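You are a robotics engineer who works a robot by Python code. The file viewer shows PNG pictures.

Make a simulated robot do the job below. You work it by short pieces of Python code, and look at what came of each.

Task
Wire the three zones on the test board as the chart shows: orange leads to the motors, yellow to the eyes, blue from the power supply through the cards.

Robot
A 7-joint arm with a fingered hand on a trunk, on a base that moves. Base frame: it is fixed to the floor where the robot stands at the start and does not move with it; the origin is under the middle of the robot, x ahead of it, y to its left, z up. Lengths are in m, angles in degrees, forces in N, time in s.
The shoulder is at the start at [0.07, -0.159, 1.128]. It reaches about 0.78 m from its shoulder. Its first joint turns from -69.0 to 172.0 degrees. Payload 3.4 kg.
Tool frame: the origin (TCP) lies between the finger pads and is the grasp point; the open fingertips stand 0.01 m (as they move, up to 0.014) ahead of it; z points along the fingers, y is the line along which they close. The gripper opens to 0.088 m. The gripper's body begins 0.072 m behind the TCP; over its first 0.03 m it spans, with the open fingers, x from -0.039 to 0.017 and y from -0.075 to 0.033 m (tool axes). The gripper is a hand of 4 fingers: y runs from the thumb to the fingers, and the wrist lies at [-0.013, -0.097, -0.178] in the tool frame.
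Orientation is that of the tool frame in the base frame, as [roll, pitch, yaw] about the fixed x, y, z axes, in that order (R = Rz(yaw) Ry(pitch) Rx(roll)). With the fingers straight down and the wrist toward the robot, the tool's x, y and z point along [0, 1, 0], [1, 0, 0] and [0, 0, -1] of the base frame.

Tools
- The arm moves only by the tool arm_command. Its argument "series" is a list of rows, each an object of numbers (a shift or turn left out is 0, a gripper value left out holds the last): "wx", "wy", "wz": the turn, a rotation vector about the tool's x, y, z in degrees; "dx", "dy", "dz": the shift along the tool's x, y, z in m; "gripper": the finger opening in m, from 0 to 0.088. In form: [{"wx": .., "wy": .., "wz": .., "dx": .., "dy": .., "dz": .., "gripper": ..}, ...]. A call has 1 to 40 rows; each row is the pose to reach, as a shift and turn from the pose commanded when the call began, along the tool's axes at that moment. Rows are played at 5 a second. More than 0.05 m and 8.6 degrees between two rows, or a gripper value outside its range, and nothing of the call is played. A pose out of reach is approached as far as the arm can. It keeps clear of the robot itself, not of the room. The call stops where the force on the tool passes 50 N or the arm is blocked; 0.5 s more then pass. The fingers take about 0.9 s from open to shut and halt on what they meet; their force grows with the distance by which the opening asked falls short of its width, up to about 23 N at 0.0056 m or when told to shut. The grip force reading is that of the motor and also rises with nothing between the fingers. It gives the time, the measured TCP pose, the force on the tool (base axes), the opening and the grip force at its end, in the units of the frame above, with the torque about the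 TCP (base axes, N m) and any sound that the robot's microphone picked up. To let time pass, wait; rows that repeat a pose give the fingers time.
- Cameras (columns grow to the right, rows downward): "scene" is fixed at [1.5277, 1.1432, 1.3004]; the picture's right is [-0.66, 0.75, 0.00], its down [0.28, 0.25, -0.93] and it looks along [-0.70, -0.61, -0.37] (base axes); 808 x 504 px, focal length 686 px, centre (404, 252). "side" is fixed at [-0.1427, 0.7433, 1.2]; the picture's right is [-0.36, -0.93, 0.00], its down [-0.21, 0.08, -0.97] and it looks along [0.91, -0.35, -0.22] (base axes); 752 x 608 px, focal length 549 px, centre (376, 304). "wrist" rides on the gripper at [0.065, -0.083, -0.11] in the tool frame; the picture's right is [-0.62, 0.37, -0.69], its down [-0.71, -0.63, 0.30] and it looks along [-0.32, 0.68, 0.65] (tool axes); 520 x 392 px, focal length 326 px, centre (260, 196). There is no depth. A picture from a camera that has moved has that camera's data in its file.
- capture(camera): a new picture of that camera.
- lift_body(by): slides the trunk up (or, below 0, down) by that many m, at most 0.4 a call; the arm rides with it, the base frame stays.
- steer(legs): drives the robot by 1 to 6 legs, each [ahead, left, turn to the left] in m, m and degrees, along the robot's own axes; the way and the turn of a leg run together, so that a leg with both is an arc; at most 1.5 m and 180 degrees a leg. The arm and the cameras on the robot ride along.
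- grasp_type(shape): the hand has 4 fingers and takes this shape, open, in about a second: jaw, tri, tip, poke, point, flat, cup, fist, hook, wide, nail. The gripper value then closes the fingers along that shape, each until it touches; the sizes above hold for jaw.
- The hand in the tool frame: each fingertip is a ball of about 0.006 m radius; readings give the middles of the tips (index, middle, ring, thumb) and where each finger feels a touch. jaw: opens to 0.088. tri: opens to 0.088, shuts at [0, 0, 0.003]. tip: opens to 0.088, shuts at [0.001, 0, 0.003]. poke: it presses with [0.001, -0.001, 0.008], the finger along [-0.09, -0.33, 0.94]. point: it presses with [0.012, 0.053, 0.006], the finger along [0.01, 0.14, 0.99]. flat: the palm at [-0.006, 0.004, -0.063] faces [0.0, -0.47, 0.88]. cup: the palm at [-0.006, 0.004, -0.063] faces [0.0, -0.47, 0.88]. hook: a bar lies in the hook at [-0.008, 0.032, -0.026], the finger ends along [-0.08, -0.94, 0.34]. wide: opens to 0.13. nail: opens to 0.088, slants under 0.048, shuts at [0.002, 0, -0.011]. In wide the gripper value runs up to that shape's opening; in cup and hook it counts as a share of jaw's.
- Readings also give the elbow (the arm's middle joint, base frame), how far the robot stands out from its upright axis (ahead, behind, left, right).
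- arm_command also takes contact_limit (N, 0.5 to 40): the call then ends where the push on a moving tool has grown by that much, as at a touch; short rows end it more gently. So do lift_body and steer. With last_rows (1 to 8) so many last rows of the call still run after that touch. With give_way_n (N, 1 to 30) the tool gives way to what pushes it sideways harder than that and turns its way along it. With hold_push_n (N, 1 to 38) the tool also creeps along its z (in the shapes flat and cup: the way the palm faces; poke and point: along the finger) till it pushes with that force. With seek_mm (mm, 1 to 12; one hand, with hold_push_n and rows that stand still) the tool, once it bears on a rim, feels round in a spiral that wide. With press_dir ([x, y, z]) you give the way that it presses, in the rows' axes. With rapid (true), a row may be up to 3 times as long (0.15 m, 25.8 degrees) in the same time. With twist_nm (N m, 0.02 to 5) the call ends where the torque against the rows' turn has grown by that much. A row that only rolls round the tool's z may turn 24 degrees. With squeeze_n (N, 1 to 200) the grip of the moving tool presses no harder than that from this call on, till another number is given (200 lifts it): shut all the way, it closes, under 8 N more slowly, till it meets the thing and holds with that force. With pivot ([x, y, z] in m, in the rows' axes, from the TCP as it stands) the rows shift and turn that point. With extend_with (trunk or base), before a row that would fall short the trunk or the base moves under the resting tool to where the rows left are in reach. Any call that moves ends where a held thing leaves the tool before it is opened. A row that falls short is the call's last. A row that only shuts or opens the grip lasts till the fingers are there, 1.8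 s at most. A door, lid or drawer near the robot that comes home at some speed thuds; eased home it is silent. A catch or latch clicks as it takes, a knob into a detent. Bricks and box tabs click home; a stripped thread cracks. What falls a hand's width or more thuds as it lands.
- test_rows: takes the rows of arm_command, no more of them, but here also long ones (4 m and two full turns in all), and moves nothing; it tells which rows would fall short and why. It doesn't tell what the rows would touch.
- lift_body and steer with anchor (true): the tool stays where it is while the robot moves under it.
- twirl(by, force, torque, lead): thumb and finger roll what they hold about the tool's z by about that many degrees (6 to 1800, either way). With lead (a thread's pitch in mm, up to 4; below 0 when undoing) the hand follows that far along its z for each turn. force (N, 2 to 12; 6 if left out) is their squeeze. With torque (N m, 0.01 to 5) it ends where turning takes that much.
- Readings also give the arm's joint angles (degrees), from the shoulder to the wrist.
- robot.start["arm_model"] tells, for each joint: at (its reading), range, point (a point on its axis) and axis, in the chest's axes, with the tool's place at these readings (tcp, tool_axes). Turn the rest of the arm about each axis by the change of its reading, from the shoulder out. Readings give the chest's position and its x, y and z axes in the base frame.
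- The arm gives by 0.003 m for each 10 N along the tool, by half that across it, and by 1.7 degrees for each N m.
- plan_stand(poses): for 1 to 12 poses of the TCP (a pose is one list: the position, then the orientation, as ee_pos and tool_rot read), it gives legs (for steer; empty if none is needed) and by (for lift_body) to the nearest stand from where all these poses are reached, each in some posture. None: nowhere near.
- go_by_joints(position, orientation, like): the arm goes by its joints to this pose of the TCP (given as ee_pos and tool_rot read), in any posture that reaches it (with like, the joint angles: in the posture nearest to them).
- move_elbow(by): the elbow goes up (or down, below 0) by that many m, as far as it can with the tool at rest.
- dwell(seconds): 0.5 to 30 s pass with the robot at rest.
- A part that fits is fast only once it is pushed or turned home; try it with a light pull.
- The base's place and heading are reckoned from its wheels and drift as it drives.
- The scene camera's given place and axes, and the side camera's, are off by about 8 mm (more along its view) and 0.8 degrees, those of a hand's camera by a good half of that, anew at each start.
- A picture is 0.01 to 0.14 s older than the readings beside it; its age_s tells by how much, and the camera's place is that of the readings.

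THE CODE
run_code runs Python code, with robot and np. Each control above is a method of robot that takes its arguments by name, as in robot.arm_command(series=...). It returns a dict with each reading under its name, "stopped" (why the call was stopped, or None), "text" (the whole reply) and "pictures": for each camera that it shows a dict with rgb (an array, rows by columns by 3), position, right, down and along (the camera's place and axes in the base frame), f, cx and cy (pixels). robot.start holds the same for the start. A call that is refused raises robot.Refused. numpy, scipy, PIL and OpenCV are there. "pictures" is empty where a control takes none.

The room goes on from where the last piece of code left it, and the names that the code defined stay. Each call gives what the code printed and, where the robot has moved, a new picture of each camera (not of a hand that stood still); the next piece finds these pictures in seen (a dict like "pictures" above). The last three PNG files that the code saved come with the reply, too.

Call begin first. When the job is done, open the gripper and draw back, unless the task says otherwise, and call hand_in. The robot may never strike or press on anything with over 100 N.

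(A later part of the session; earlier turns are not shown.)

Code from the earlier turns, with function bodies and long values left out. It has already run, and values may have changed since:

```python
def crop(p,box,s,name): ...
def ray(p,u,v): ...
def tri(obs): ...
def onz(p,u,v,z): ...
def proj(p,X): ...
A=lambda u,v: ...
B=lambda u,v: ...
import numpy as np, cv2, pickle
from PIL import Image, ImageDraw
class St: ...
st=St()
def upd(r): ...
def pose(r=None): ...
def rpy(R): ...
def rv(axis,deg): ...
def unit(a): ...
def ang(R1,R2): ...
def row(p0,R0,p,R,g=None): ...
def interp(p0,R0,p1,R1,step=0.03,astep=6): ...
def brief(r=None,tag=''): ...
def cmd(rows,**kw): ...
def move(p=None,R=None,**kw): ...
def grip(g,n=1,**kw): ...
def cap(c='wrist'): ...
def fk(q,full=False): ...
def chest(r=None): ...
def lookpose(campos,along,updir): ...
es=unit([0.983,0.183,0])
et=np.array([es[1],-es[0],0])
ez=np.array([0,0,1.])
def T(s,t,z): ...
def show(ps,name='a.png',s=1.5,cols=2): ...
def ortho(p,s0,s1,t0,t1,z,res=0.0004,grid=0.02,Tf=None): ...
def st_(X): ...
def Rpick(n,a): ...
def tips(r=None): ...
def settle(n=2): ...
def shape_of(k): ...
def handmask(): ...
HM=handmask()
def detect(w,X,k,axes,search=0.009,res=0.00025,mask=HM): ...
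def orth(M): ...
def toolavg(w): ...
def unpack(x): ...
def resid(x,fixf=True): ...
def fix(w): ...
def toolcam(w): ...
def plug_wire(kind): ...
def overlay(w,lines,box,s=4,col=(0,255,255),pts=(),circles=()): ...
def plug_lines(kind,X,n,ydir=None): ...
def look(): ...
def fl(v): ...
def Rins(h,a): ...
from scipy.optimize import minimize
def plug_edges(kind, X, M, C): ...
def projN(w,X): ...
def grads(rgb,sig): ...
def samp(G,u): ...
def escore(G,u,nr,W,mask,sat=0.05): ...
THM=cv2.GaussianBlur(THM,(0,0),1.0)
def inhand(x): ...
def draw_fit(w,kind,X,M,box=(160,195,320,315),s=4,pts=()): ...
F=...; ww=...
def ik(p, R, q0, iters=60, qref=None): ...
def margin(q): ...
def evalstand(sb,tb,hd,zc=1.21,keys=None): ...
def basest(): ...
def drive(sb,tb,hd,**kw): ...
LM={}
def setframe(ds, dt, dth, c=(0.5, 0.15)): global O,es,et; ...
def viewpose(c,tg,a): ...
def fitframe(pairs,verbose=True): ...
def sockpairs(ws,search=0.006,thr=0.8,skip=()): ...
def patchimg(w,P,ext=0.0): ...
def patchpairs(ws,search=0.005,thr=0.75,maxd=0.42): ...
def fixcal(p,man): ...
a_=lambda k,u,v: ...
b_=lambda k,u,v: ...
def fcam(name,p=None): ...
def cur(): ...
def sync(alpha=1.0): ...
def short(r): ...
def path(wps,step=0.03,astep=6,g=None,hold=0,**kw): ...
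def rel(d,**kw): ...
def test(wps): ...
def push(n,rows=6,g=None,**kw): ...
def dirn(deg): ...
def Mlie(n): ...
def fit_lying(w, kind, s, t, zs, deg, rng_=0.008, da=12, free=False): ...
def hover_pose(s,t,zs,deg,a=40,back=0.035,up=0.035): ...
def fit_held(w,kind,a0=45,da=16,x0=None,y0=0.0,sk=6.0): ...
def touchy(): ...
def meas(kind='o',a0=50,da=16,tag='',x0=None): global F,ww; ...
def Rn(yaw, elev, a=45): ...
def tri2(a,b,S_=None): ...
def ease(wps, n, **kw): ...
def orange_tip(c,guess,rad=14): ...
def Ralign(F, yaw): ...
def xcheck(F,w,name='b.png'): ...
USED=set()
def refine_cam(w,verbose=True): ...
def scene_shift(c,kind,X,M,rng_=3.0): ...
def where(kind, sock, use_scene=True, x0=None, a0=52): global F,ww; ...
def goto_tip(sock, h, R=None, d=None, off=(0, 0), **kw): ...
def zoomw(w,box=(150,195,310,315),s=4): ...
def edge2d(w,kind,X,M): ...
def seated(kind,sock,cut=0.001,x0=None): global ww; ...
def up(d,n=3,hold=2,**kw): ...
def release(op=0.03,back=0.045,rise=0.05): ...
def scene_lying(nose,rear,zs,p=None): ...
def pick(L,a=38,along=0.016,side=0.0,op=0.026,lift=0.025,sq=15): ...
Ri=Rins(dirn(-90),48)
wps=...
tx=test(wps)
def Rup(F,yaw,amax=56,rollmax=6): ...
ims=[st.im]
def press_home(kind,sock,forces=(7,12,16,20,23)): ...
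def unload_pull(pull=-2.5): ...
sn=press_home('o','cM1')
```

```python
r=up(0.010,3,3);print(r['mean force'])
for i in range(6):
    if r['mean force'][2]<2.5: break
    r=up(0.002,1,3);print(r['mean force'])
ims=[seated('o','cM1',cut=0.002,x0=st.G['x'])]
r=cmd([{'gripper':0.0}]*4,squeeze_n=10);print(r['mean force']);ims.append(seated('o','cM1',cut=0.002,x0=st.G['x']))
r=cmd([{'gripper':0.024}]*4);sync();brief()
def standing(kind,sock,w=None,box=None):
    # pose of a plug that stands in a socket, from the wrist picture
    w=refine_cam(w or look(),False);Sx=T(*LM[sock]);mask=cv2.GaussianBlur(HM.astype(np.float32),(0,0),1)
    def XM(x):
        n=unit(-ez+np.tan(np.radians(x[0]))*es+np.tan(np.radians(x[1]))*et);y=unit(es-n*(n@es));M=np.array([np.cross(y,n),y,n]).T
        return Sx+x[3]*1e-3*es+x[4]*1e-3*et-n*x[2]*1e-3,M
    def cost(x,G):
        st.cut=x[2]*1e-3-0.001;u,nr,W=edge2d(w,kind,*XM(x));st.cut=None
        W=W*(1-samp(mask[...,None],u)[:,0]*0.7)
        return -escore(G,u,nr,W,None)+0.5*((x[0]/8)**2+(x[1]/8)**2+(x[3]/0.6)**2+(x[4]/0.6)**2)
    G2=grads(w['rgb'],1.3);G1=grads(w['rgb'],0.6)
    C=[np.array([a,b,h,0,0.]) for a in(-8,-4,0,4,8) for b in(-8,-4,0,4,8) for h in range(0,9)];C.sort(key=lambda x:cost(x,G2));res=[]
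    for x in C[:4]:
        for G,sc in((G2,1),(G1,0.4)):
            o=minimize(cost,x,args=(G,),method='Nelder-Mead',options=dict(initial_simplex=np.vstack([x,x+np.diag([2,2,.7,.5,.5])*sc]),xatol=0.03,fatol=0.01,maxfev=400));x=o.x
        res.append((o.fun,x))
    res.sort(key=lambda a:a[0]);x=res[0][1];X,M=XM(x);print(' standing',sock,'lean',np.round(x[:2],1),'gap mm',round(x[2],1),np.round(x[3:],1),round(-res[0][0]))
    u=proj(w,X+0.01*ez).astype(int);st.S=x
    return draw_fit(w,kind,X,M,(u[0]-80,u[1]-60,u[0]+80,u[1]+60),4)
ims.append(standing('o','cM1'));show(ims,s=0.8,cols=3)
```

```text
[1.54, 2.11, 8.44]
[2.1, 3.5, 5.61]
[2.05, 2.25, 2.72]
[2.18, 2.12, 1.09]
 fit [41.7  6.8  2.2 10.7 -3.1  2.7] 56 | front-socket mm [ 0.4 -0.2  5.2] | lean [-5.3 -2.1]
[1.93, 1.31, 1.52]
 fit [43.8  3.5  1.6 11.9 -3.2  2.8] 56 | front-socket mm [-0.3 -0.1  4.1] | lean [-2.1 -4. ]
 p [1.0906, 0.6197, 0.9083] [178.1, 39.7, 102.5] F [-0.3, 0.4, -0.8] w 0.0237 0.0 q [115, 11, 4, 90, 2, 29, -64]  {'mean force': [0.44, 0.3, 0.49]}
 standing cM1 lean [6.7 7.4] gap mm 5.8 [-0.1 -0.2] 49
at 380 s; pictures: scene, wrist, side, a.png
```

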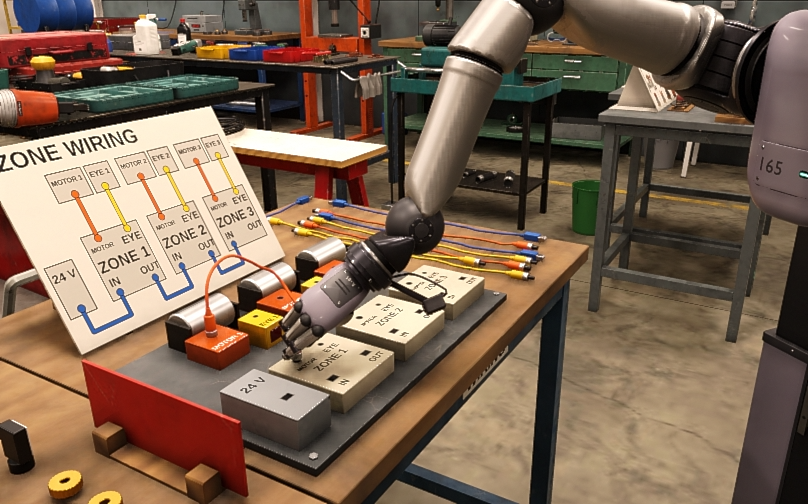

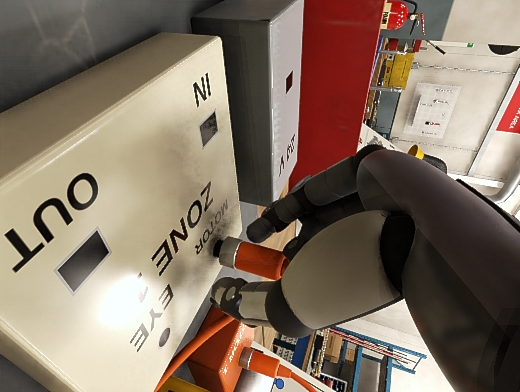

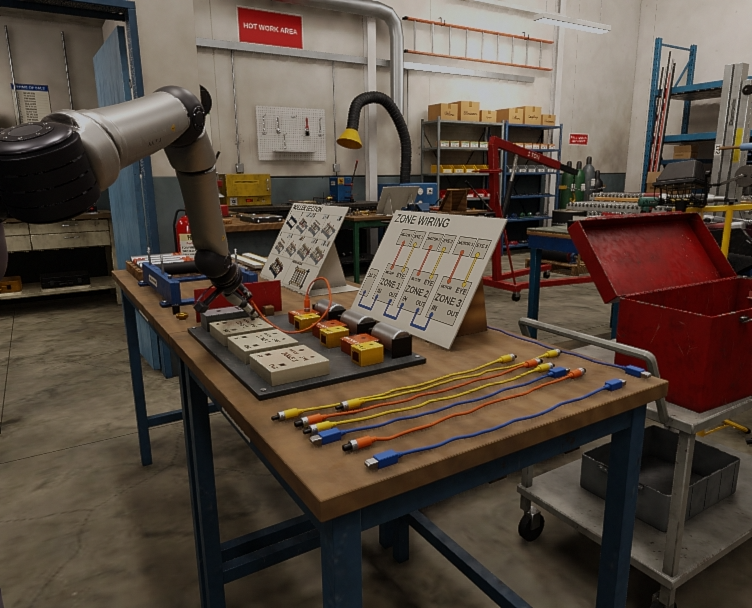

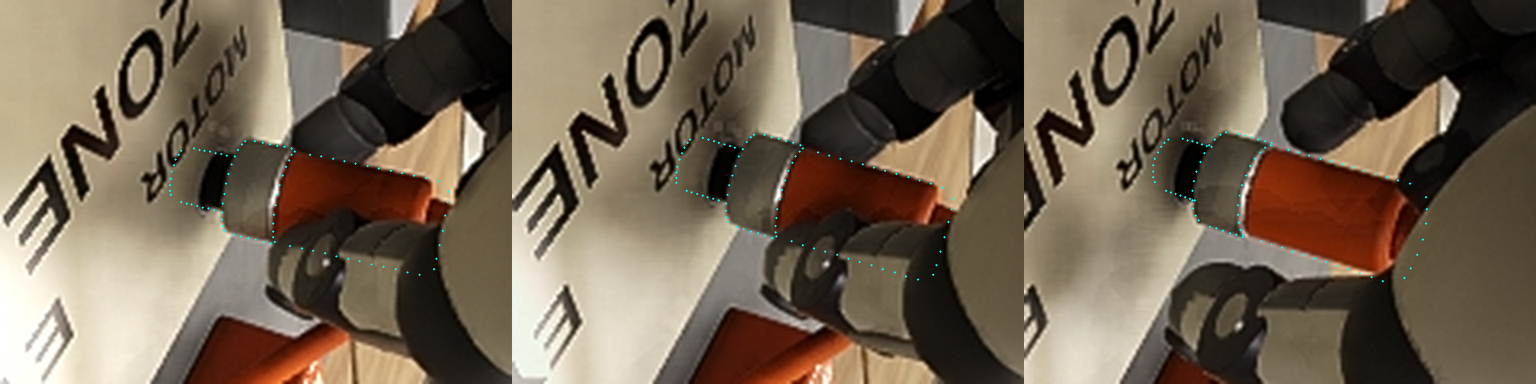

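```python
def regrip(sock,S_,along=0.024,R=None,sq=12):
    n=unit(-ez+np.tan(np.radians(S_[0]))*es+np.tan(np.radians(S_[1]))*et);X=T(*LM[sock])-n*(S_[2]*1e-3+along)
    R=cur()[1] if R is None else R
    r=move(X-R@np.array([0,0,0.0037]),R,step=0.005,hold=2)
    r=cmd([{'gripper':0.0}]*3,squeeze_n=6);r=cmd([{'gripper':0.0}]*3,squeeze_n=sq);print('regrip',r['gripper_width'],r['gripper_force'],r['mean force'],r.get('touch'))
def side_shift(ds,dt,n):
    p,R=cur();v=R.T@(ds*es+dt*et)
    r=cmd([dict(dx=float(v[0]*f),dy=float(v[1]*f),dz=float(v[2]*f)) for f in(0.5,1,1,1,1,1,1,1)],hold_push_n=n,press_dir=fl(R.T@-ez));sync();return r
def lean_fix(gain=1.0,lim=0.003):
    Lh=st.G['x'][3]*1e-3+st.d[2]+0.002
    return np.clip(gain*Lh*st.n[:2],-lim,lim)
sync();regrip('cM1',np.array([5,3,5.3]),0.024,Rins(dirn(-90),40))
ims=[seated('o','cM1',cut=0.003,x0=[38,-3,0,24,-1.5,0])]
d=lean_fix();print(d);r=side_shift(*d,5);print(r['mean force']);ims.append(seated('o','cM1',cut=0.003,x0=st.G['x']))
show(ims,s=1)
```

```text
regrip 0.0066 11.7 [0.96, 0.07, 0.25] [[0.0005, 0.0088, 0.0038], None, None, [-0.0011, -0.0041, 0.0024]]
 fit [41.4 -2.2  2.8 23.2 -2.8  1.6] 65 | front-socket mm [-0.5 -0.6  5.4] | lean [ 2.4 -1.7]
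[ 0.0013 -0.0009]
[0.54, -0.17, 5.01]
 fit [44.3  2.2  3.  22.2 -3.5  2. ] 65 | front-socket mm [-1.  -2.7  4.5] | lean [-1.8 -4.3]
at 386 s; pictures: scene, wrist, side, a.png
```

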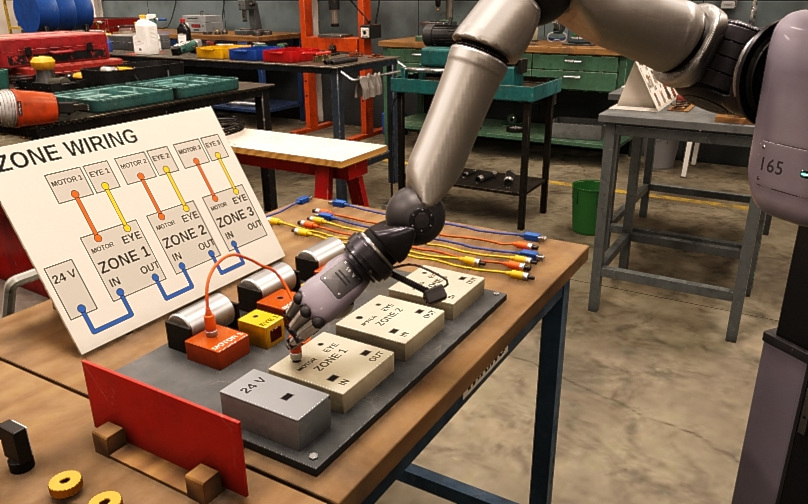

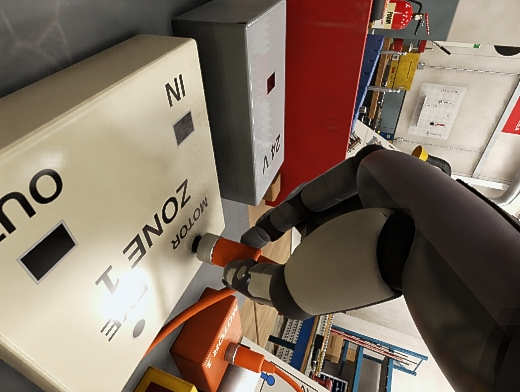

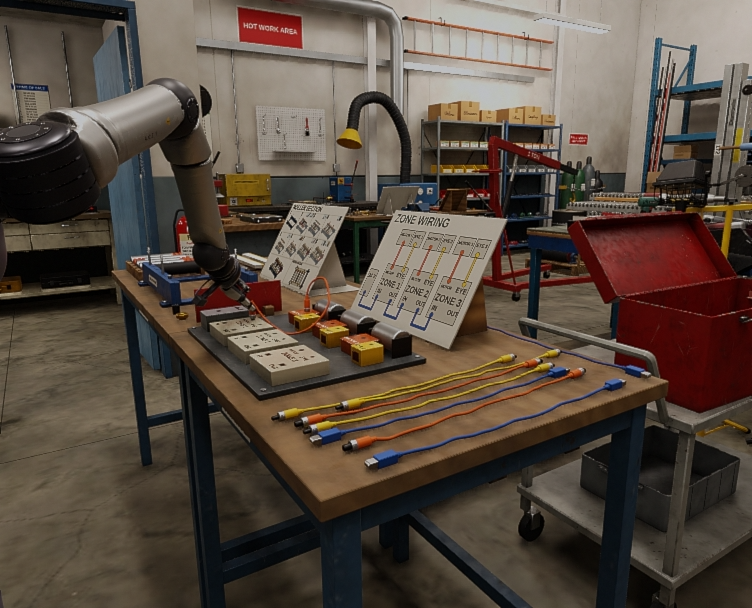

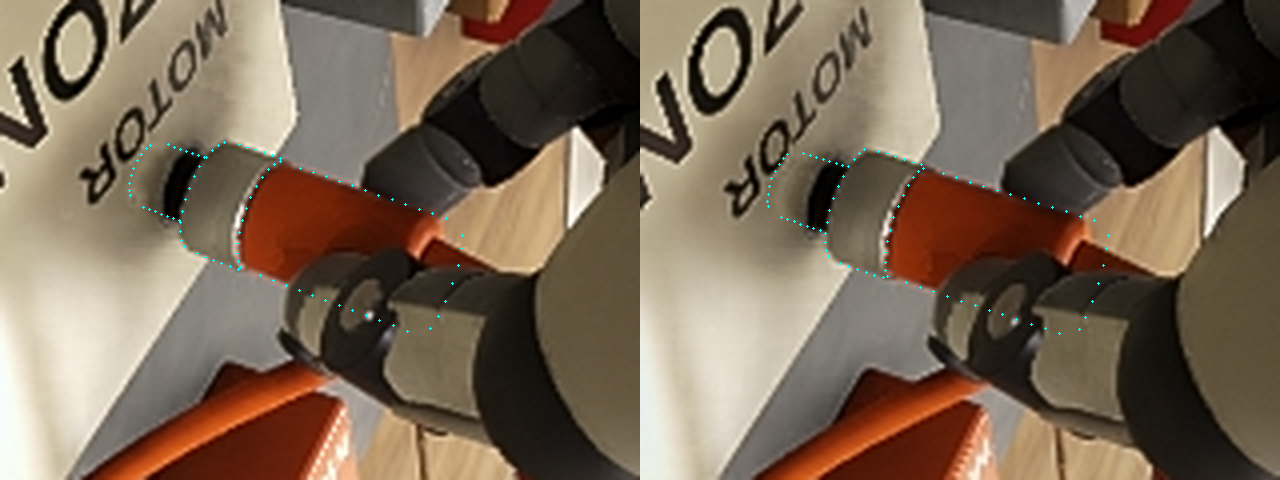

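```python
src=open('lib2.py').read().replace("        arc(0.0068,-0.0316,7,60,1 if back else 0,0.5)\n","")
i0=src.index('def plug_edges');i1=src.index('def projN');exec(src[i0:i1])
lib7=r'''
def seated(kind,sock,cut=0.001,x0=None,quiet=False):
    global ww
    ww=look();w2=refine_cam(ww,False);p,Rr=w2['tool'];Sx=T(*LM[sock]);Bm=np.array([es,et,ez]);tc=toolcam(ww);y0=touchy()
    def geo(x):
        X,M=inhand(x);Xw=p+Rr@X;n=Rr@M[:,2];k=(Sx[2]-0.003-Xw[2])/n[2]
        return X,M,Xw,n,(Xw+k*n-Sx)[:2]
    def cost(x,G):
        X,M,Xw,n,e=geo(x);u,nr,W=edge2d(tc,kind,X,M)
        return -escore(G,u,nr,W,THM)+0.5*(((x[1]-2)/8)**2+(x[2]/6)**2+((x[4]+1.8)/1.5)**2+((x[5]-y0)/0.7)**2+((x[0]-x0[0])/12)**2+(e@e)/0.0005**2)
    st.cut=cut;G2=grads(ww['rgb'],1.3);G1=grads(ww['rgb'],0.6)
    C=[np.array(x0,float)+np.array([a,k,0,l,c,0]) for a in(-6,-3,0,3,6) for k in(-6,-3,0,3,6) for l in(-4,-3,-2,-1,0,1,2) for c in (-1,0,1)]
    C.sort(key=lambda x:cost(x,G2));res=[]
    for x in C[:3]:
        for G,sc in((G2,1),(G1,0.5),(G1,0.3)):
            o=minimize(cost,x,args=(G,),method='Nelder-Mead',options=dict(initial_simplex=np.vstack([x,x+np.diag([3,2.5,3,0.7,0.7,0.5])*sc]),xatol=0.03,fatol=0.01,maxfev=400));x=o.x
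        res.append((o.fun,x))
    res.sort(key=lambda a:a[0]);x=res[0][1];X,M,Xw,n,e=geo(x);st.cut=None
    st.G=dict(x=x,X=X,M=M,n=M[:,2],tip=X+0.01*M[:,2],kind=kind,score=-res[0][0]);st.d=Bm@(Xw-Sx);st.n=Bm@n;st.e=e
    print('   fit',np.round(x,1),round(-res[0][0]),'| gap',round(st.d[2]*1e3,1),'off',np.round(Bm[:2,:2]@e*1e3,1),'| lean',np.round(np.degrees(st.n[:2]),1))
    return draw_fit(tc,kind,X,M,(150,195,310,315),4)
def drive_home(kind,sock,forces=(8,12,15,18,20,22),fix=True):
    im=None
    for n in forces:
        d=lean_fix(0.8,0.002) if fix else np.zeros(2)
        p,R=cur();v=R.T@(d[0]*es+d[1]*et)
        r=cmd([dict(dx=float(v[0]*f),dy=float(v[1]*f),dz=float(v[2]*f)) for f in(0.5,)+(1,)*9],hold_push_n=n,press_dir=fl(R.T@-ez),squeeze_n=20 if n<10 else 40);sync()
        f=np.array([es,et,ez])@r['mean force'];print(n,'N shift',np.round(d*1e3,1),'F',np.round(f,1),r.get('heard') or '',r['stopped'] or '')
        im=seated(kind,sock,cut=max(st.d[2]-0.003,0.0005),x0=st.G['x'])
        if r.get('heard'): return True,im
        if r['stopped'] or st.G['x'][3]<11 or np.abs(st.n[:2]).max()>0.2: break
    return False,im
'''
open('lib7.py','w').write(lib7);exec(lib7)
im0=seated('o','cM1',cut=0.002,x0=st.G['x'])
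sn,im=drive_home('o','cM1');print(sn);show([im0,im],s=1)
```

```text
fit [41.   0.1 -0.3 22.8 -4.2  2.3] 64 | gap 4.6 off [-0.2 -0. ] | lean [ 0.3 -1. ]
8 N shift [ 0.1 -0.4] F [ 1.  -0.5  7. ]  
   fit [39.1  1.   2.2 21.6 -4.3  2.2] 61 | gap 4.8 off [-0.1 -0.1] | lean [-0.7  1.1]
12 N shift [-0.3  0.4] F [ 2.3 -1.2 10.9]  
   fit [40.4  2.8  1.2 20.7 -4.4  2.4] 63 | gap 4.2 off [ 0.1 -0.2] | lean [-2.3 -0.1]
15 N shift [-0.8 -0. ] F [ 2.6 -1.4 12.2] snap 
   fit [41.1  3.2  0.2 20.2 -5.1  2.5] 59 | gap 0.3 off [-0.1 -0.3] | lean [-2.6 -0.7]
True
at 393 s; pictures: scene, wrist, side, a.png
```

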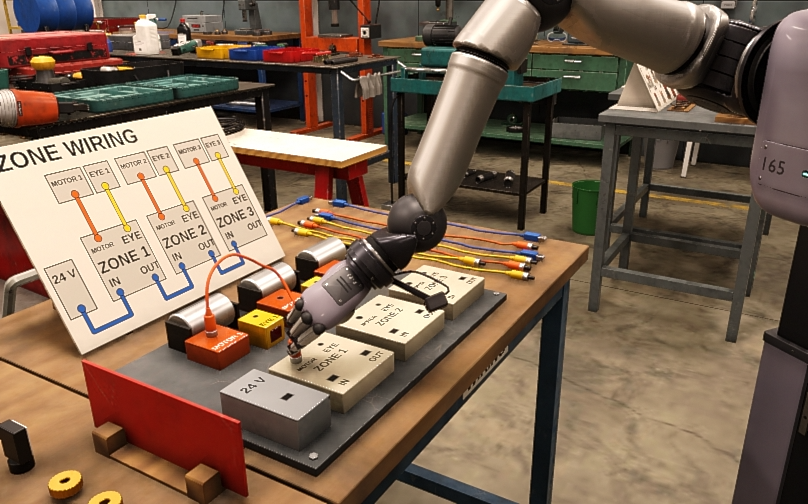

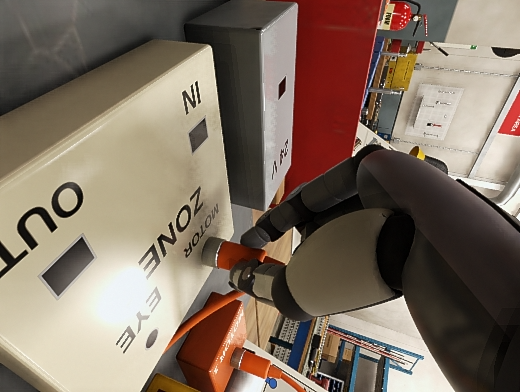

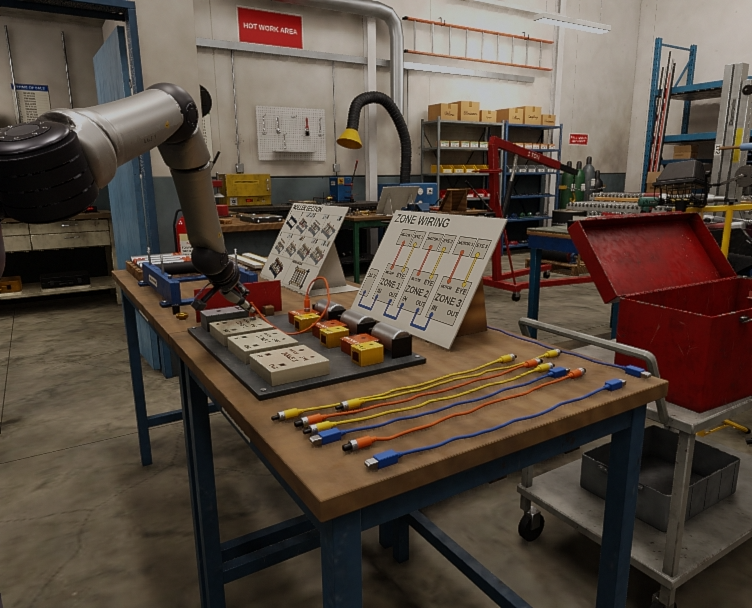

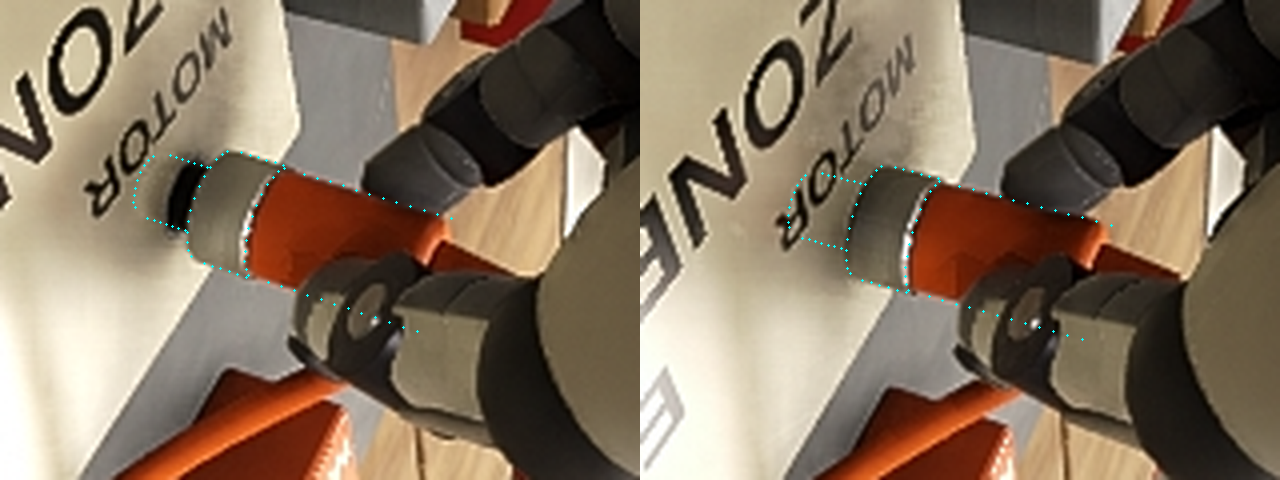

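```python
print(unload_pull());im=seated('o','cM1',cut=0.0005,x0=st.G['x'])
USED.add('cM1');release(back=0.06,rise=0.05)
r=path([(T(0.58,0.02,1.06),Rins(dirn(-90),10))],hold=2);brief()
c=fcam('scene');c2=fcam('side')
Image.fromarray(np.hstack([overlay(c,[],(160,220,420,420),3),overlay(c2,[],(200,240,400,390),4)])).save('a.png')
```

```text
pull [0.94, 0.58, -3.58] None steps 5
True
   fit [42.8 -3.6  1.2 16.1 -3.7  1.5] 45 | gap 11.1 off [0.  0.2] | lean [ 3.5 -3.1]
 p [0.9889, 0.7193, 1.0623] [-179.9, 10.2, 103.8] F [0.1, 0.0, 0.7] w 0.0289 0.0 q [157, 22, 2, 120, 7, -4, -60]  {'mean force': [-0.12, -0.02, 0.13]}
at 408 s; pictures: scene, wrist, side, a.png
```

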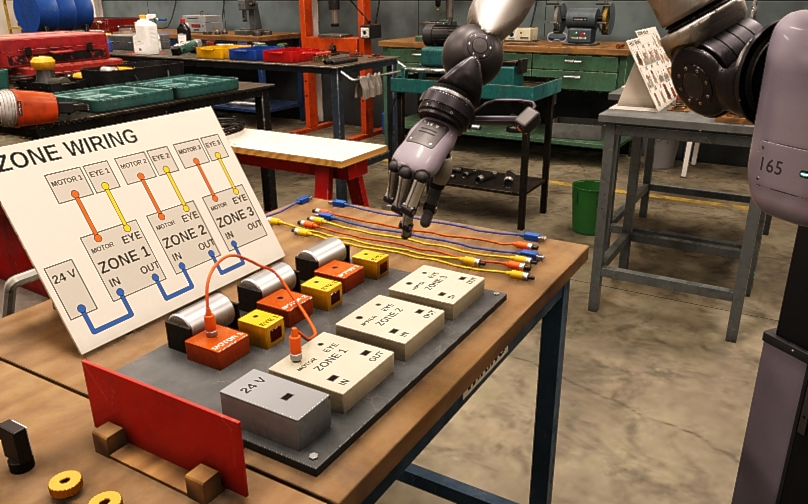

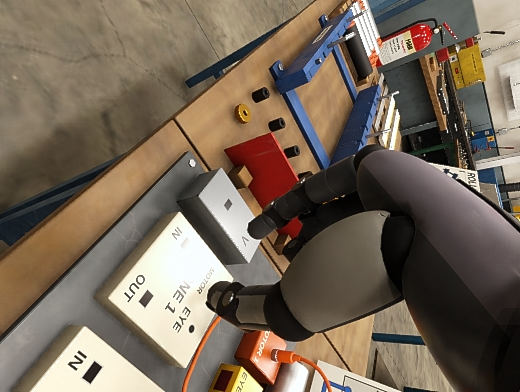

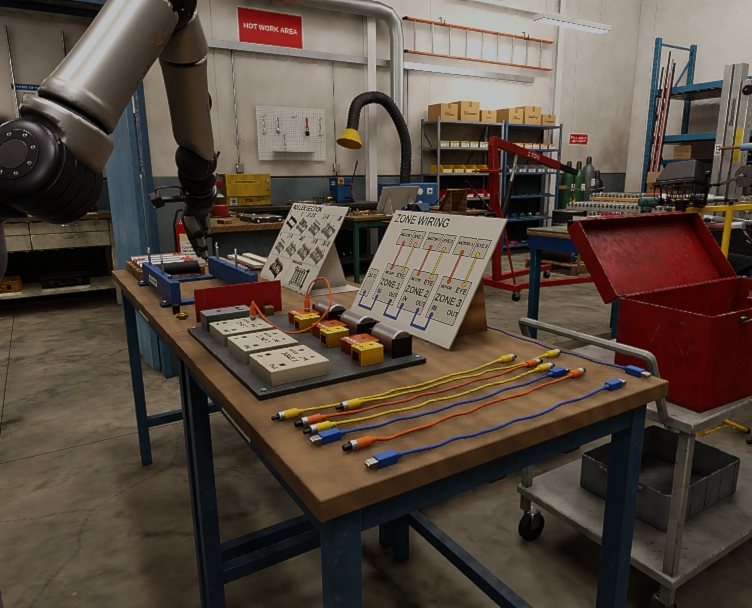

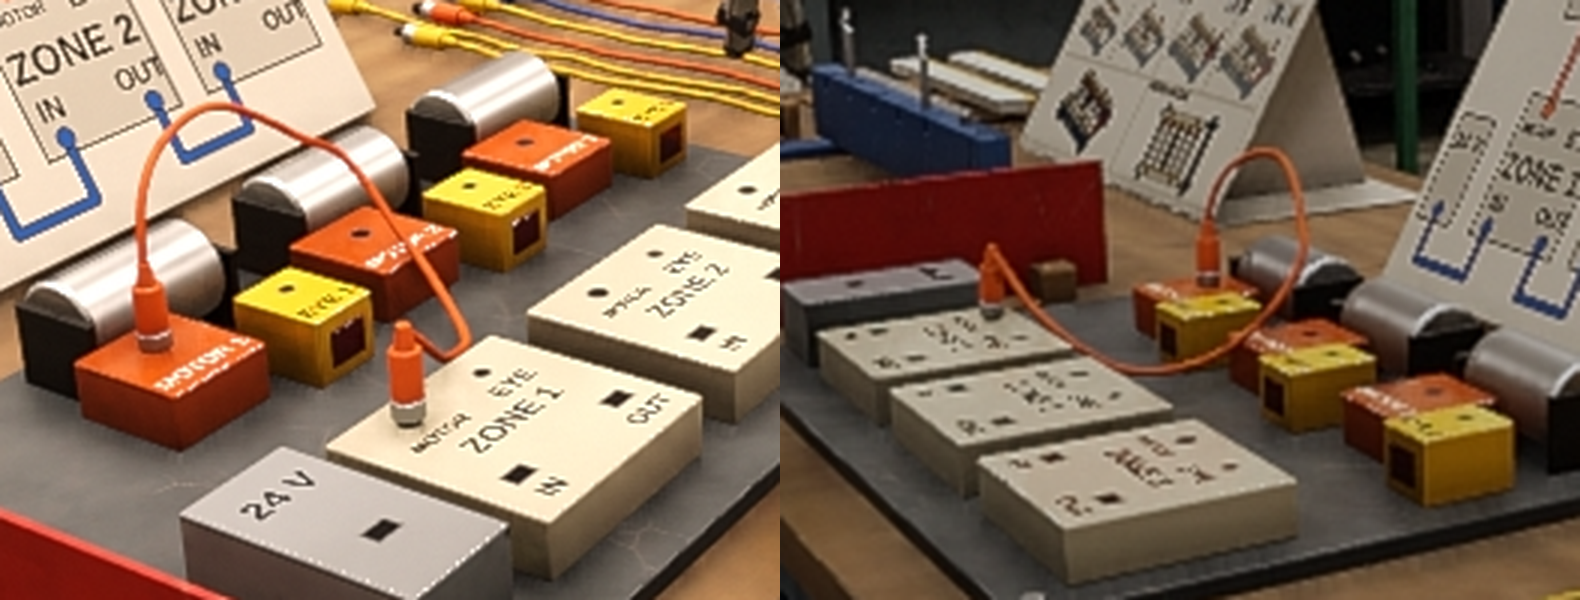

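```python
ims=[];VW=[]
for c,tg,a in [((0.58,0.02,0.99),(0.675,0.19,0.88),60),((0.50,0.10,1.14),(0.60,0.27,0.89),60)]:
    pp,RR=viewpose(c,tg,a);tx=test([(pp,RR)]);print(st_(pp),tx)
    if tx=='ok' and pp[2]>0.935:
        move(pp,RR,hold=2);VW.append(refine_cam(look()))
for w in VW: ims.append(standing('o','cM1',w))
show(ims,s=1)
```

```text
[0.6273 0.1517 0.9296] ok
[0.5299 0.2004 1.0294] ok
 reg ['bM2', 'bE2', 'tM1', 'tE1', 'bE1', 'cM2', 'cE2', 'M2', 'E2', 'cE1', 'E1'] shift [-0.   0.4  0.6] rms 0.23
 standing cM1 lean [-1.8 -5.1] gap mm 1.5 [0.2 0.1] 65
at 410 s; pictures: scene, wrist, side, a.png
```

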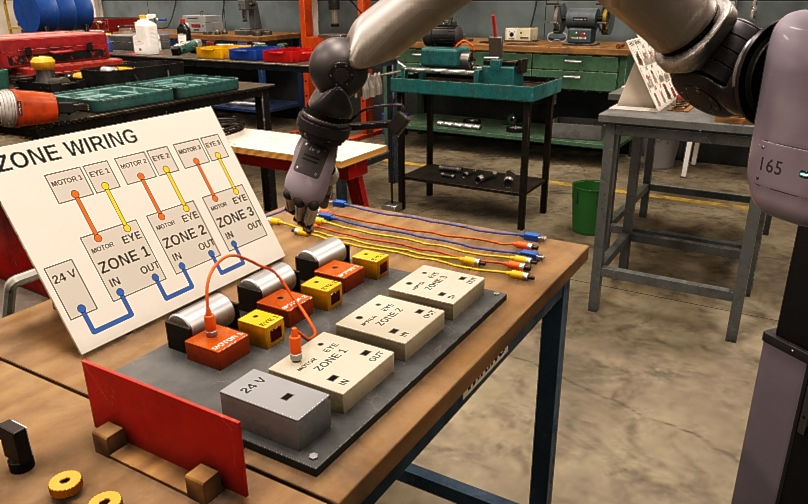

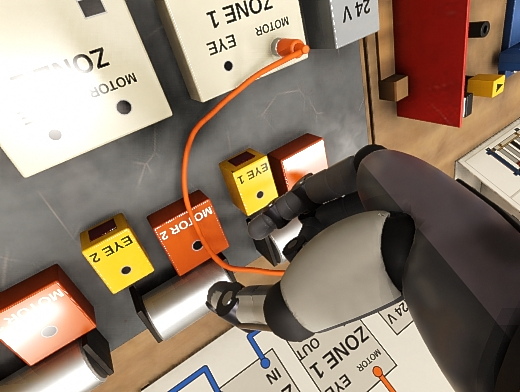

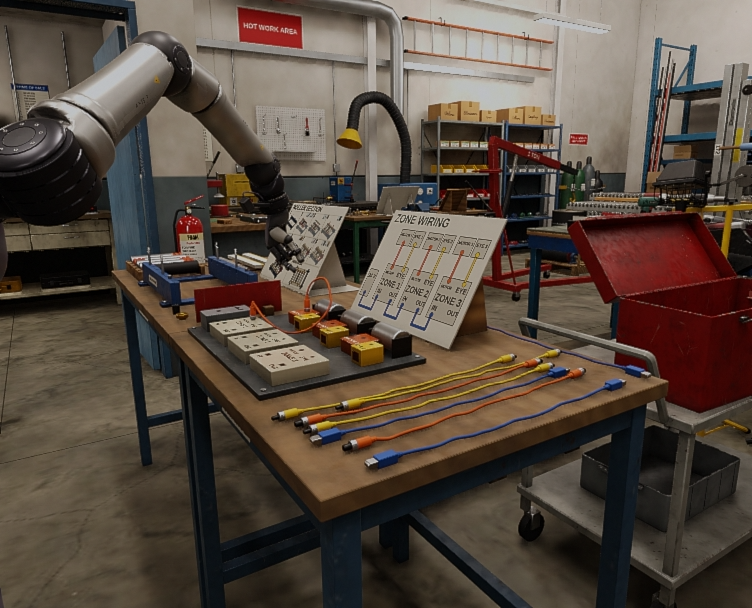

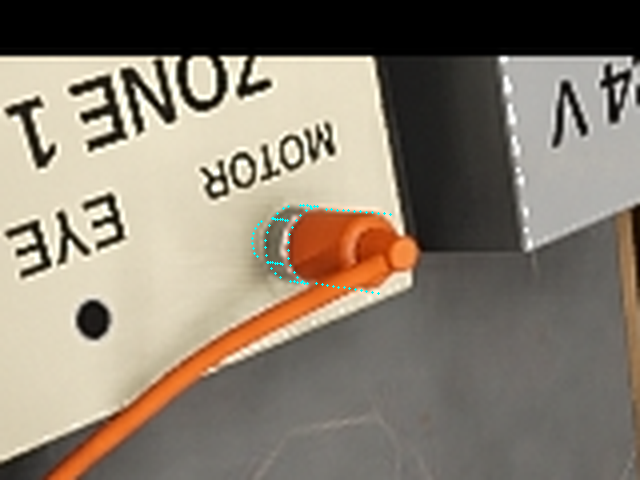

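```python
from scipy.ndimage import distance_transform_edt
def cmask(rgb,kind):
    h=cv2.cvtColor(rgb,cv2.COLOR_RGB2HSV).astype(float);H=h[...,0]*2;S_=h[...,1]/255;V=h[...,2]/255
    if kind=='o': return (H>5)&(H<27)&(S_>0.62)&(V>0.3)
    if kind=='y': return (H>40)&(H<62)&(S_>0.55)&(V>0.35)
    return (H>205)&(H<250)&(S_>0.35)&(V>0.2)
def trace(w,pts,others,kind,zr=(0.855,1.1)):
    D=[distance_transform_edt(~cmask(c['rgb'],kind)) for c in others];out=[]
    for u,v in pts:
        X=np.array([onz(w,u,v,z) for z in np.arange(*zr,0.001)]);e=sum(np.minimum(samp(d[...,None],projN(c,X))[:,0],8) for c,d in zip(others,D))
        k=np.nonzero(e<=e.min()+0.3)[0];out.append(X[k[len(k)//2]]);print((u,v),st_(out[-1]),round(e.min(),1),'range',np.round(X[k[[0,-1]],2],3))
    return out
def gapview(socks,cam='scene',s=10):
    c=fcam(cam);ims=[]
    for k in socks:
        kind='b' if k[:2] in('IN','OU','24') else('o' if 'M' in k else 'y');X=T(*LM[k]);M=np.array([np.cross(es,-ez),es,-ez]).T
        u=proj(c,X+0.014*ez).astype(int);box=(u[0]-13,u[1]-20,u[0]+13,u[1]+20)
        ims+=[draw_fit(c,kind,X,M,box,s),overlay(c,[],box,s)]
    return np.hstack(ims)
Image.fromarray(gapview(['M1','cM1'])).save('a.png')
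oth=[fcam('scene',seen['scene']),fcam('side',seen['side'])]
C_=trace(VW[0],[(260,77),(215,108),(190,140),(184,175),(188,215),(205,250),(235,269)],oth,'o')
```

```text
(260, 77) [0.6275 0.1571 0.904 ] 0.0 range [0.897 0.906]
(215, 108) [0.5896 0.1709 0.884 ] 0.1 range [0.883 0.884]
(190, 140) [0.5614 0.1896 0.876 ] 2.0 range [0.875 0.877]
(184, 175) [0.5439 0.2149 0.879 ] 0.0 range [0.877 0.881]
(188, 215) [0.5309 0.2461 0.89  ] 0.1 range [0.884 0.943]
(205, 250) [0.5308 0.2875 0.892 ] 0.0 range [0.884 0.918]
(235, 269) [0.5404 0.2844 0.94  ] 0.0 range [0.939 0.94 ]
at 410 s; pictures: a.png
```

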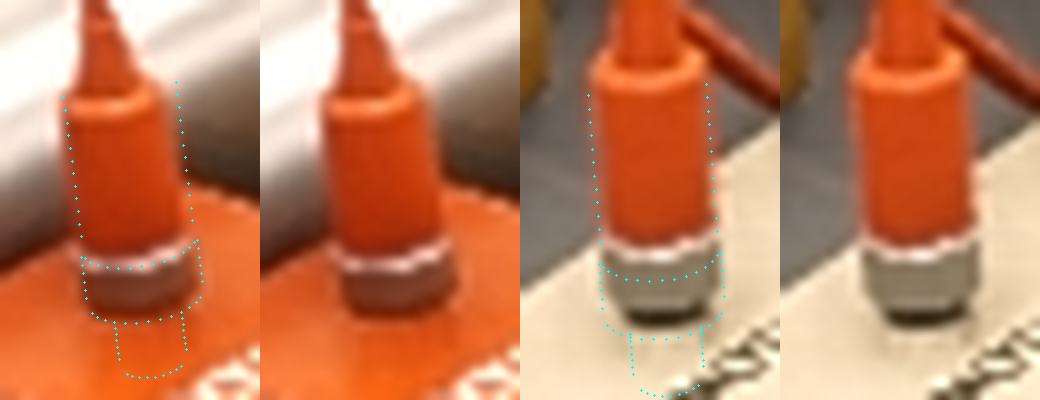

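```python
def trace2(w,pts,others,kind,dr=(0.5,1.6)):
    D=[distance_transform_edt(~cmask(c['rgb'],kind)) for c in others];out=[]
    for u,v in pts:
        o,d=ray(w,u,v);X=o+np.arange(*dr,0.001)[:,None]*d;X=X[X[:,2]>0.853]
        e=sum(np.minimum(samp(d_[...,None],projN(c,X))[:,0],6) for c,d_ in zip(others,D))
        idx=[i for i in range(1,len(e)-1) if e[i]<=e.min()+1.0];groups=np.split(np.array(idx),np.nonzero(np.diff(idx)>1)[0]+1)
        print((u,v),[(np.round(st_(X[g[len(g)//2]]),3).tolist(),len(g)) for g in groups],round(e.min(),1))
trace2(oth[0],[(207,290),(215,263),(234,254),(255,262),(273,271),(287,288),(300,306)],[oth[1]],'o')
```

```text
(207, 290) [([0.854, 0.062, 1.079], 18), ([0.621, 0.326, 0.929], 10)] 0.0
(215, 263) [([0.819, 0.088, 1.085], 2), ([0.62, 0.305, 0.973], 28)] 0.0
(234, 254) [([0.604, 0.285, 0.984], 1), ([0.595, 0.295, 0.979], 17)] 0.0
(255, 262) [([0.797, 0.061, 1.084], 15)] 0.0
(273, 271) [([0.804, 0.034, 1.083], 12)] 0.0
(287, 288) [([0.643, 0.162, 0.977], 8), ([0.607, 0.194, 0.956], 6), ([0.56, 0.236, 0.929], 17), ([0.545, 0.25, 0.919], 23), ([0.53, 0.263, 0.911], 9), ([0.504, 0.286, 0.895], 33), ([0.456, 0.329, 0.868], 34)] 0.0
(300, 306) [([0.573, 0.204, 0.914], 18), ([0.535, 0.237, 0.89], 11), ([0.529, 0.242, 0.887], 2), ([0.525, 0.245, 0.884], 1)] 0.0
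at 410 s; pictures: none, as the robot has not moved
```

```python
Rg=Rins(dirn(-90),35)
wps=[(T(0.56,0.17,1.06),Rg),(T(0.58,0.20,1.03),Rg)];print(test(wps))
path(wps,hold=2);w=refine_cam(look());brief()
c=fcam('scene')
trace2(c,[(207,290),(215,263),(234,254),(255,262),(273,271),(287,288),(300,306)],[w,VW[0]][:1],'o')
```

```text
ok
 reg ['tM1', 'tE1', 'bM1', 'bE1', 'M2', 'cE1', 'E1'] shift [0.1 0.1 0.5] rms 0.32
 p [1.0281, 0.544, 1.0282] [179.9, 34.8, 103.5] F [-0.2, 0.1, 0.6] w 0.0289 0.0 q [140, 28, -2, 98, -6, 8, -70]  {'mean force': [0.67, -0.5, -0.39]}
(207, 290) [([0.817, 0.104, 1.055], 3), ([0.656, 0.286, 0.952], 5), ([0.583, 0.369, 0.905], 11)] 0.0
(215, 263) [([0.777, 0.133, 1.062], 4), ([0.624, 0.301, 0.975], 4), ([0.602, 0.324, 0.963], 11)] 0.0
(234, 254) [([0.753, 0.131, 1.064], 4), ([0.689, 0.198, 1.029], 1), ([0.61, 0.279, 0.987], 1), ([0.591, 0.298, 0.977], 7), ([0.374, 0.523, 0.861], 45)] 0.0
(255, 262) [([0.754, 0.103, 1.061], 3), ([0.615, 0.237, 0.986], 4), ([0.561, 0.291, 0.956], 7), ([0.418, 0.43, 0.879], 51)] 0.0
(273, 271) [([0.757, 0.077, 1.057], 3), ([0.671, 0.157, 1.01], 4), ([0.652, 0.174, 1.0], 2), ([0.606, 0.216, 0.974], 9), ([0.535, 0.282, 0.935], 8), ([0.457, 0.354, 0.892], 42)] 0.0
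(287, 288) [([0.772, 0.048, 1.052], 2), ([0.656, 0.151, 0.985], 2), ([0.647, 0.158, 0.979], 1), ([0.595, 0.205, 0.949], 12), ([0.516, 0.275, 0.903], 85)] 0.0
(300, 306) [([0.788, 0.019, 1.047], 2), ([0.665, 0.125, 0.971], 3), ([0.545, 0.228, 0.897], 8), ([0.54, 0.232, 0.894], 5), ([0.529, 0.242, 0.887], 25), ([0.515, 0.254, 0.878], 8), ([0.5, 0.266, 0.869], 29)] 0.0
at 412 s; pictures: scene, wrist, side
```

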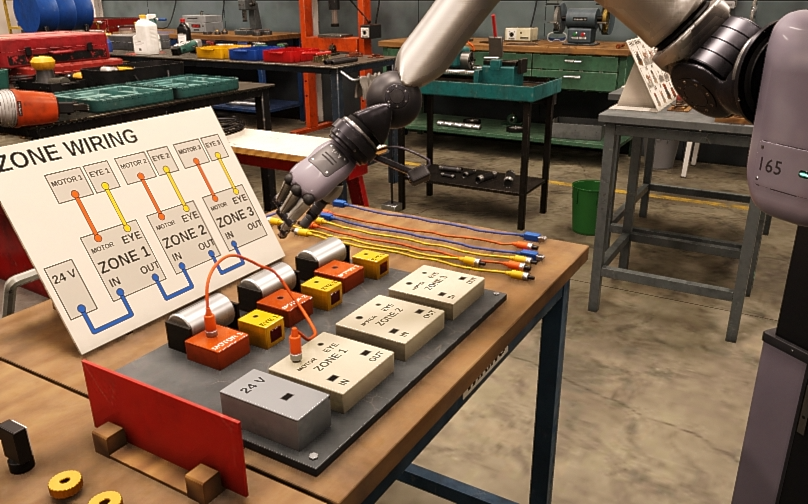

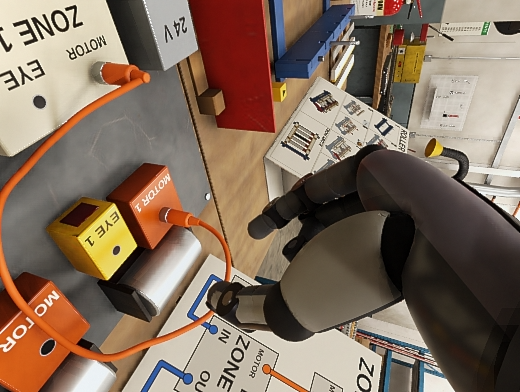

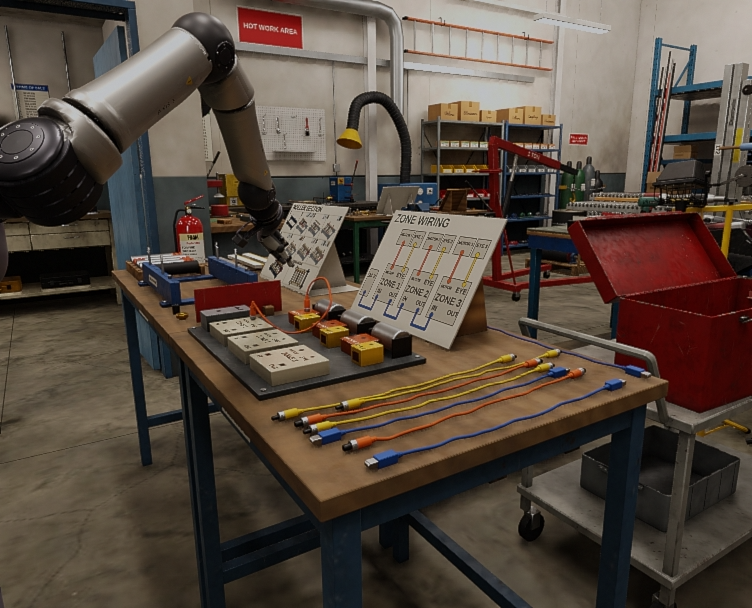

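```python
Rg=Rins(dirn(-118),42);Pc=T(0.541,0.284,0.940);z=Rg[:,2]
grip(0.04)
wps=[(Pc-0.07*z+0.02*ez,Rg),(Pc-0.035*z,Rg),(Pc+0.012*z,Rg)]
R2=Rins(dirn(-90),35)
wps2=[(T(0.565,0.265,1.00),Rg),(T(0.63,0.235,1.065),Rins(dirn(-105),38)),(T(0.70,0.235,1.06),R2),(T(0.745,0.25,0.99),R2)]
print(test(wps+wps2))
path(wps[:2]);r=path(wps[2:],step=0.008,hold=1);brief()
ims=[cap()['rgb']]
r=cmd([{'gripper':0.0}]*3,squeeze_n=6);brief()
ims.append(cap()['rgb']);show(ims,s=1.4)
```

```text
ok
 p [1.0187, 0.4463, 0.9312] [-179.9, 42.2, 131.9] F [0.5, -0.2, 0.0] w 0.0378 0.2 q [91, 62, 57, 61, -10, -25, -134]  
 p [1.0183, 0.4459, 0.9311] [-179.9, 42.2, 131.9] F [0.1, 0.6, 1.1] w 0.0 6.0 q [90, 62, 57, 61, -10, -25, -134]  {'mean force': [-0.04, 0.03, 0.09]}
at 419 s; pictures: scene, wrist, side, a.png
```

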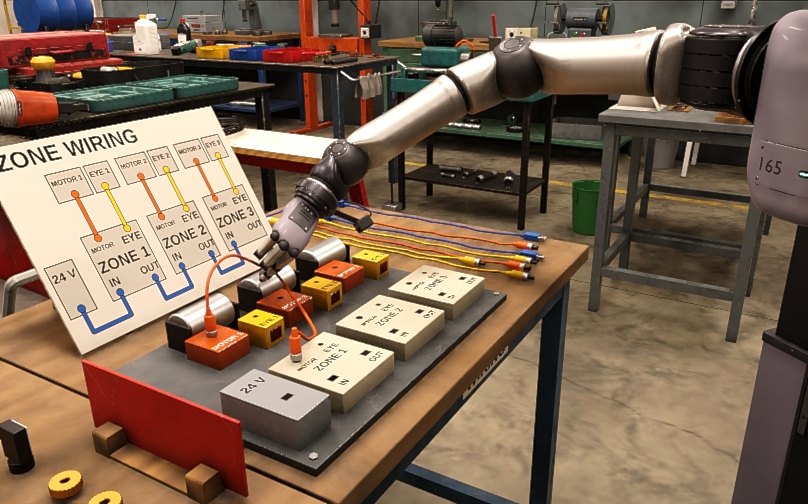

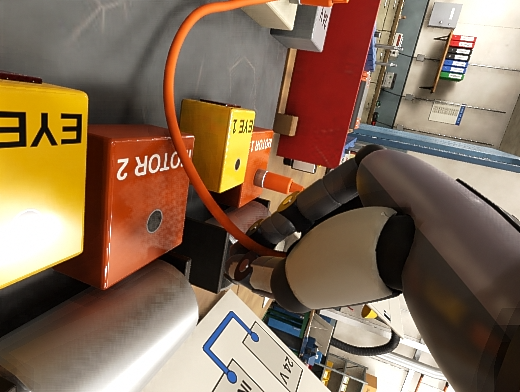

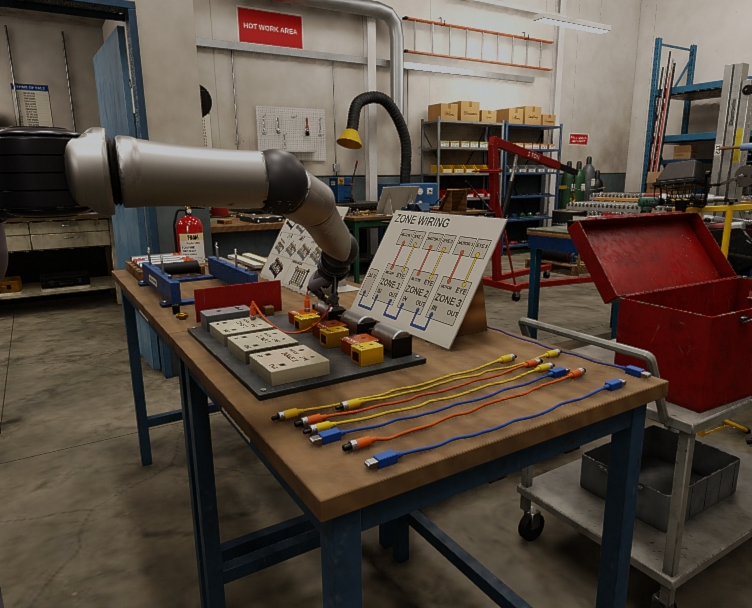

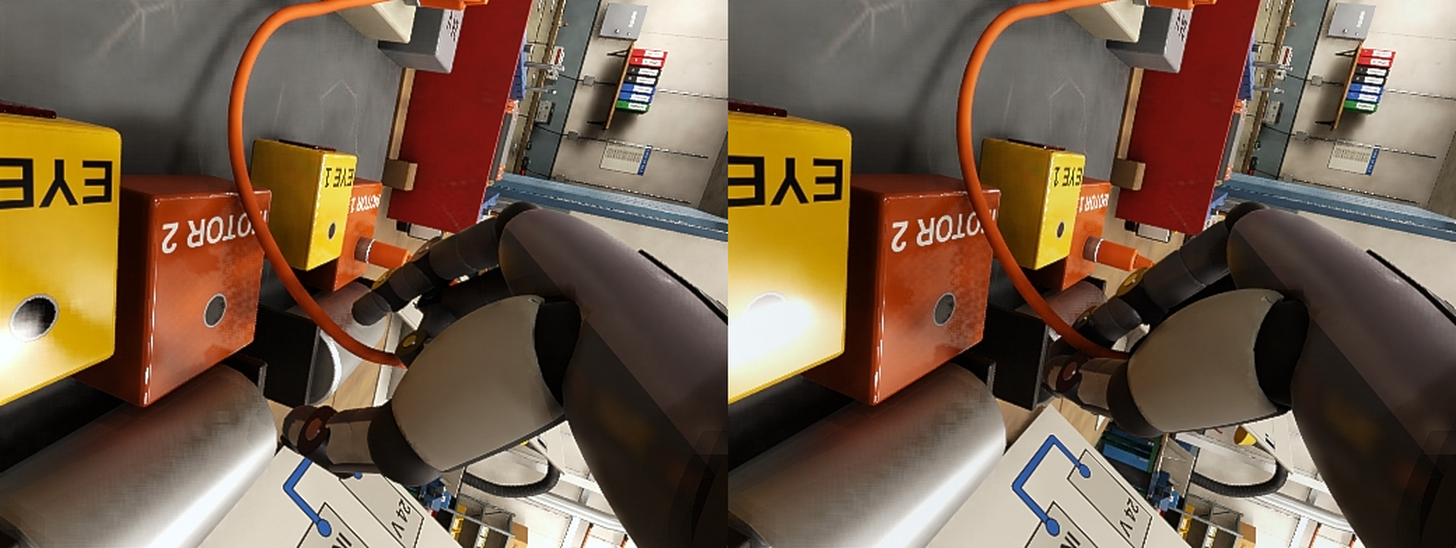

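```python
ims=[]
for wp in wps2:
    r=path([wp],step=0.005,contact_limit=4)
    print(st_(pose()[0]),r['contact_force'],r['stopped']);ims.append(fcam('scene')['rgb'][150:420,110:410])
    if r['stopped']: break
show(ims,s=1.25,cols=4)
```

```text
[0.5645 0.2648 0.9984] [0.2, -0.6, -0.2] None
[0.6281 0.2363 1.0656] [0.5, 0.4, 0.1] None
[0.7007 0.2362 1.0588] [0.5, 0.2, 0.4] None
[0.7444 0.2501 0.9913] [0.0, -0.2, 0.3] None
at 435 s; pictures: scene, wrist, side, a.png
```

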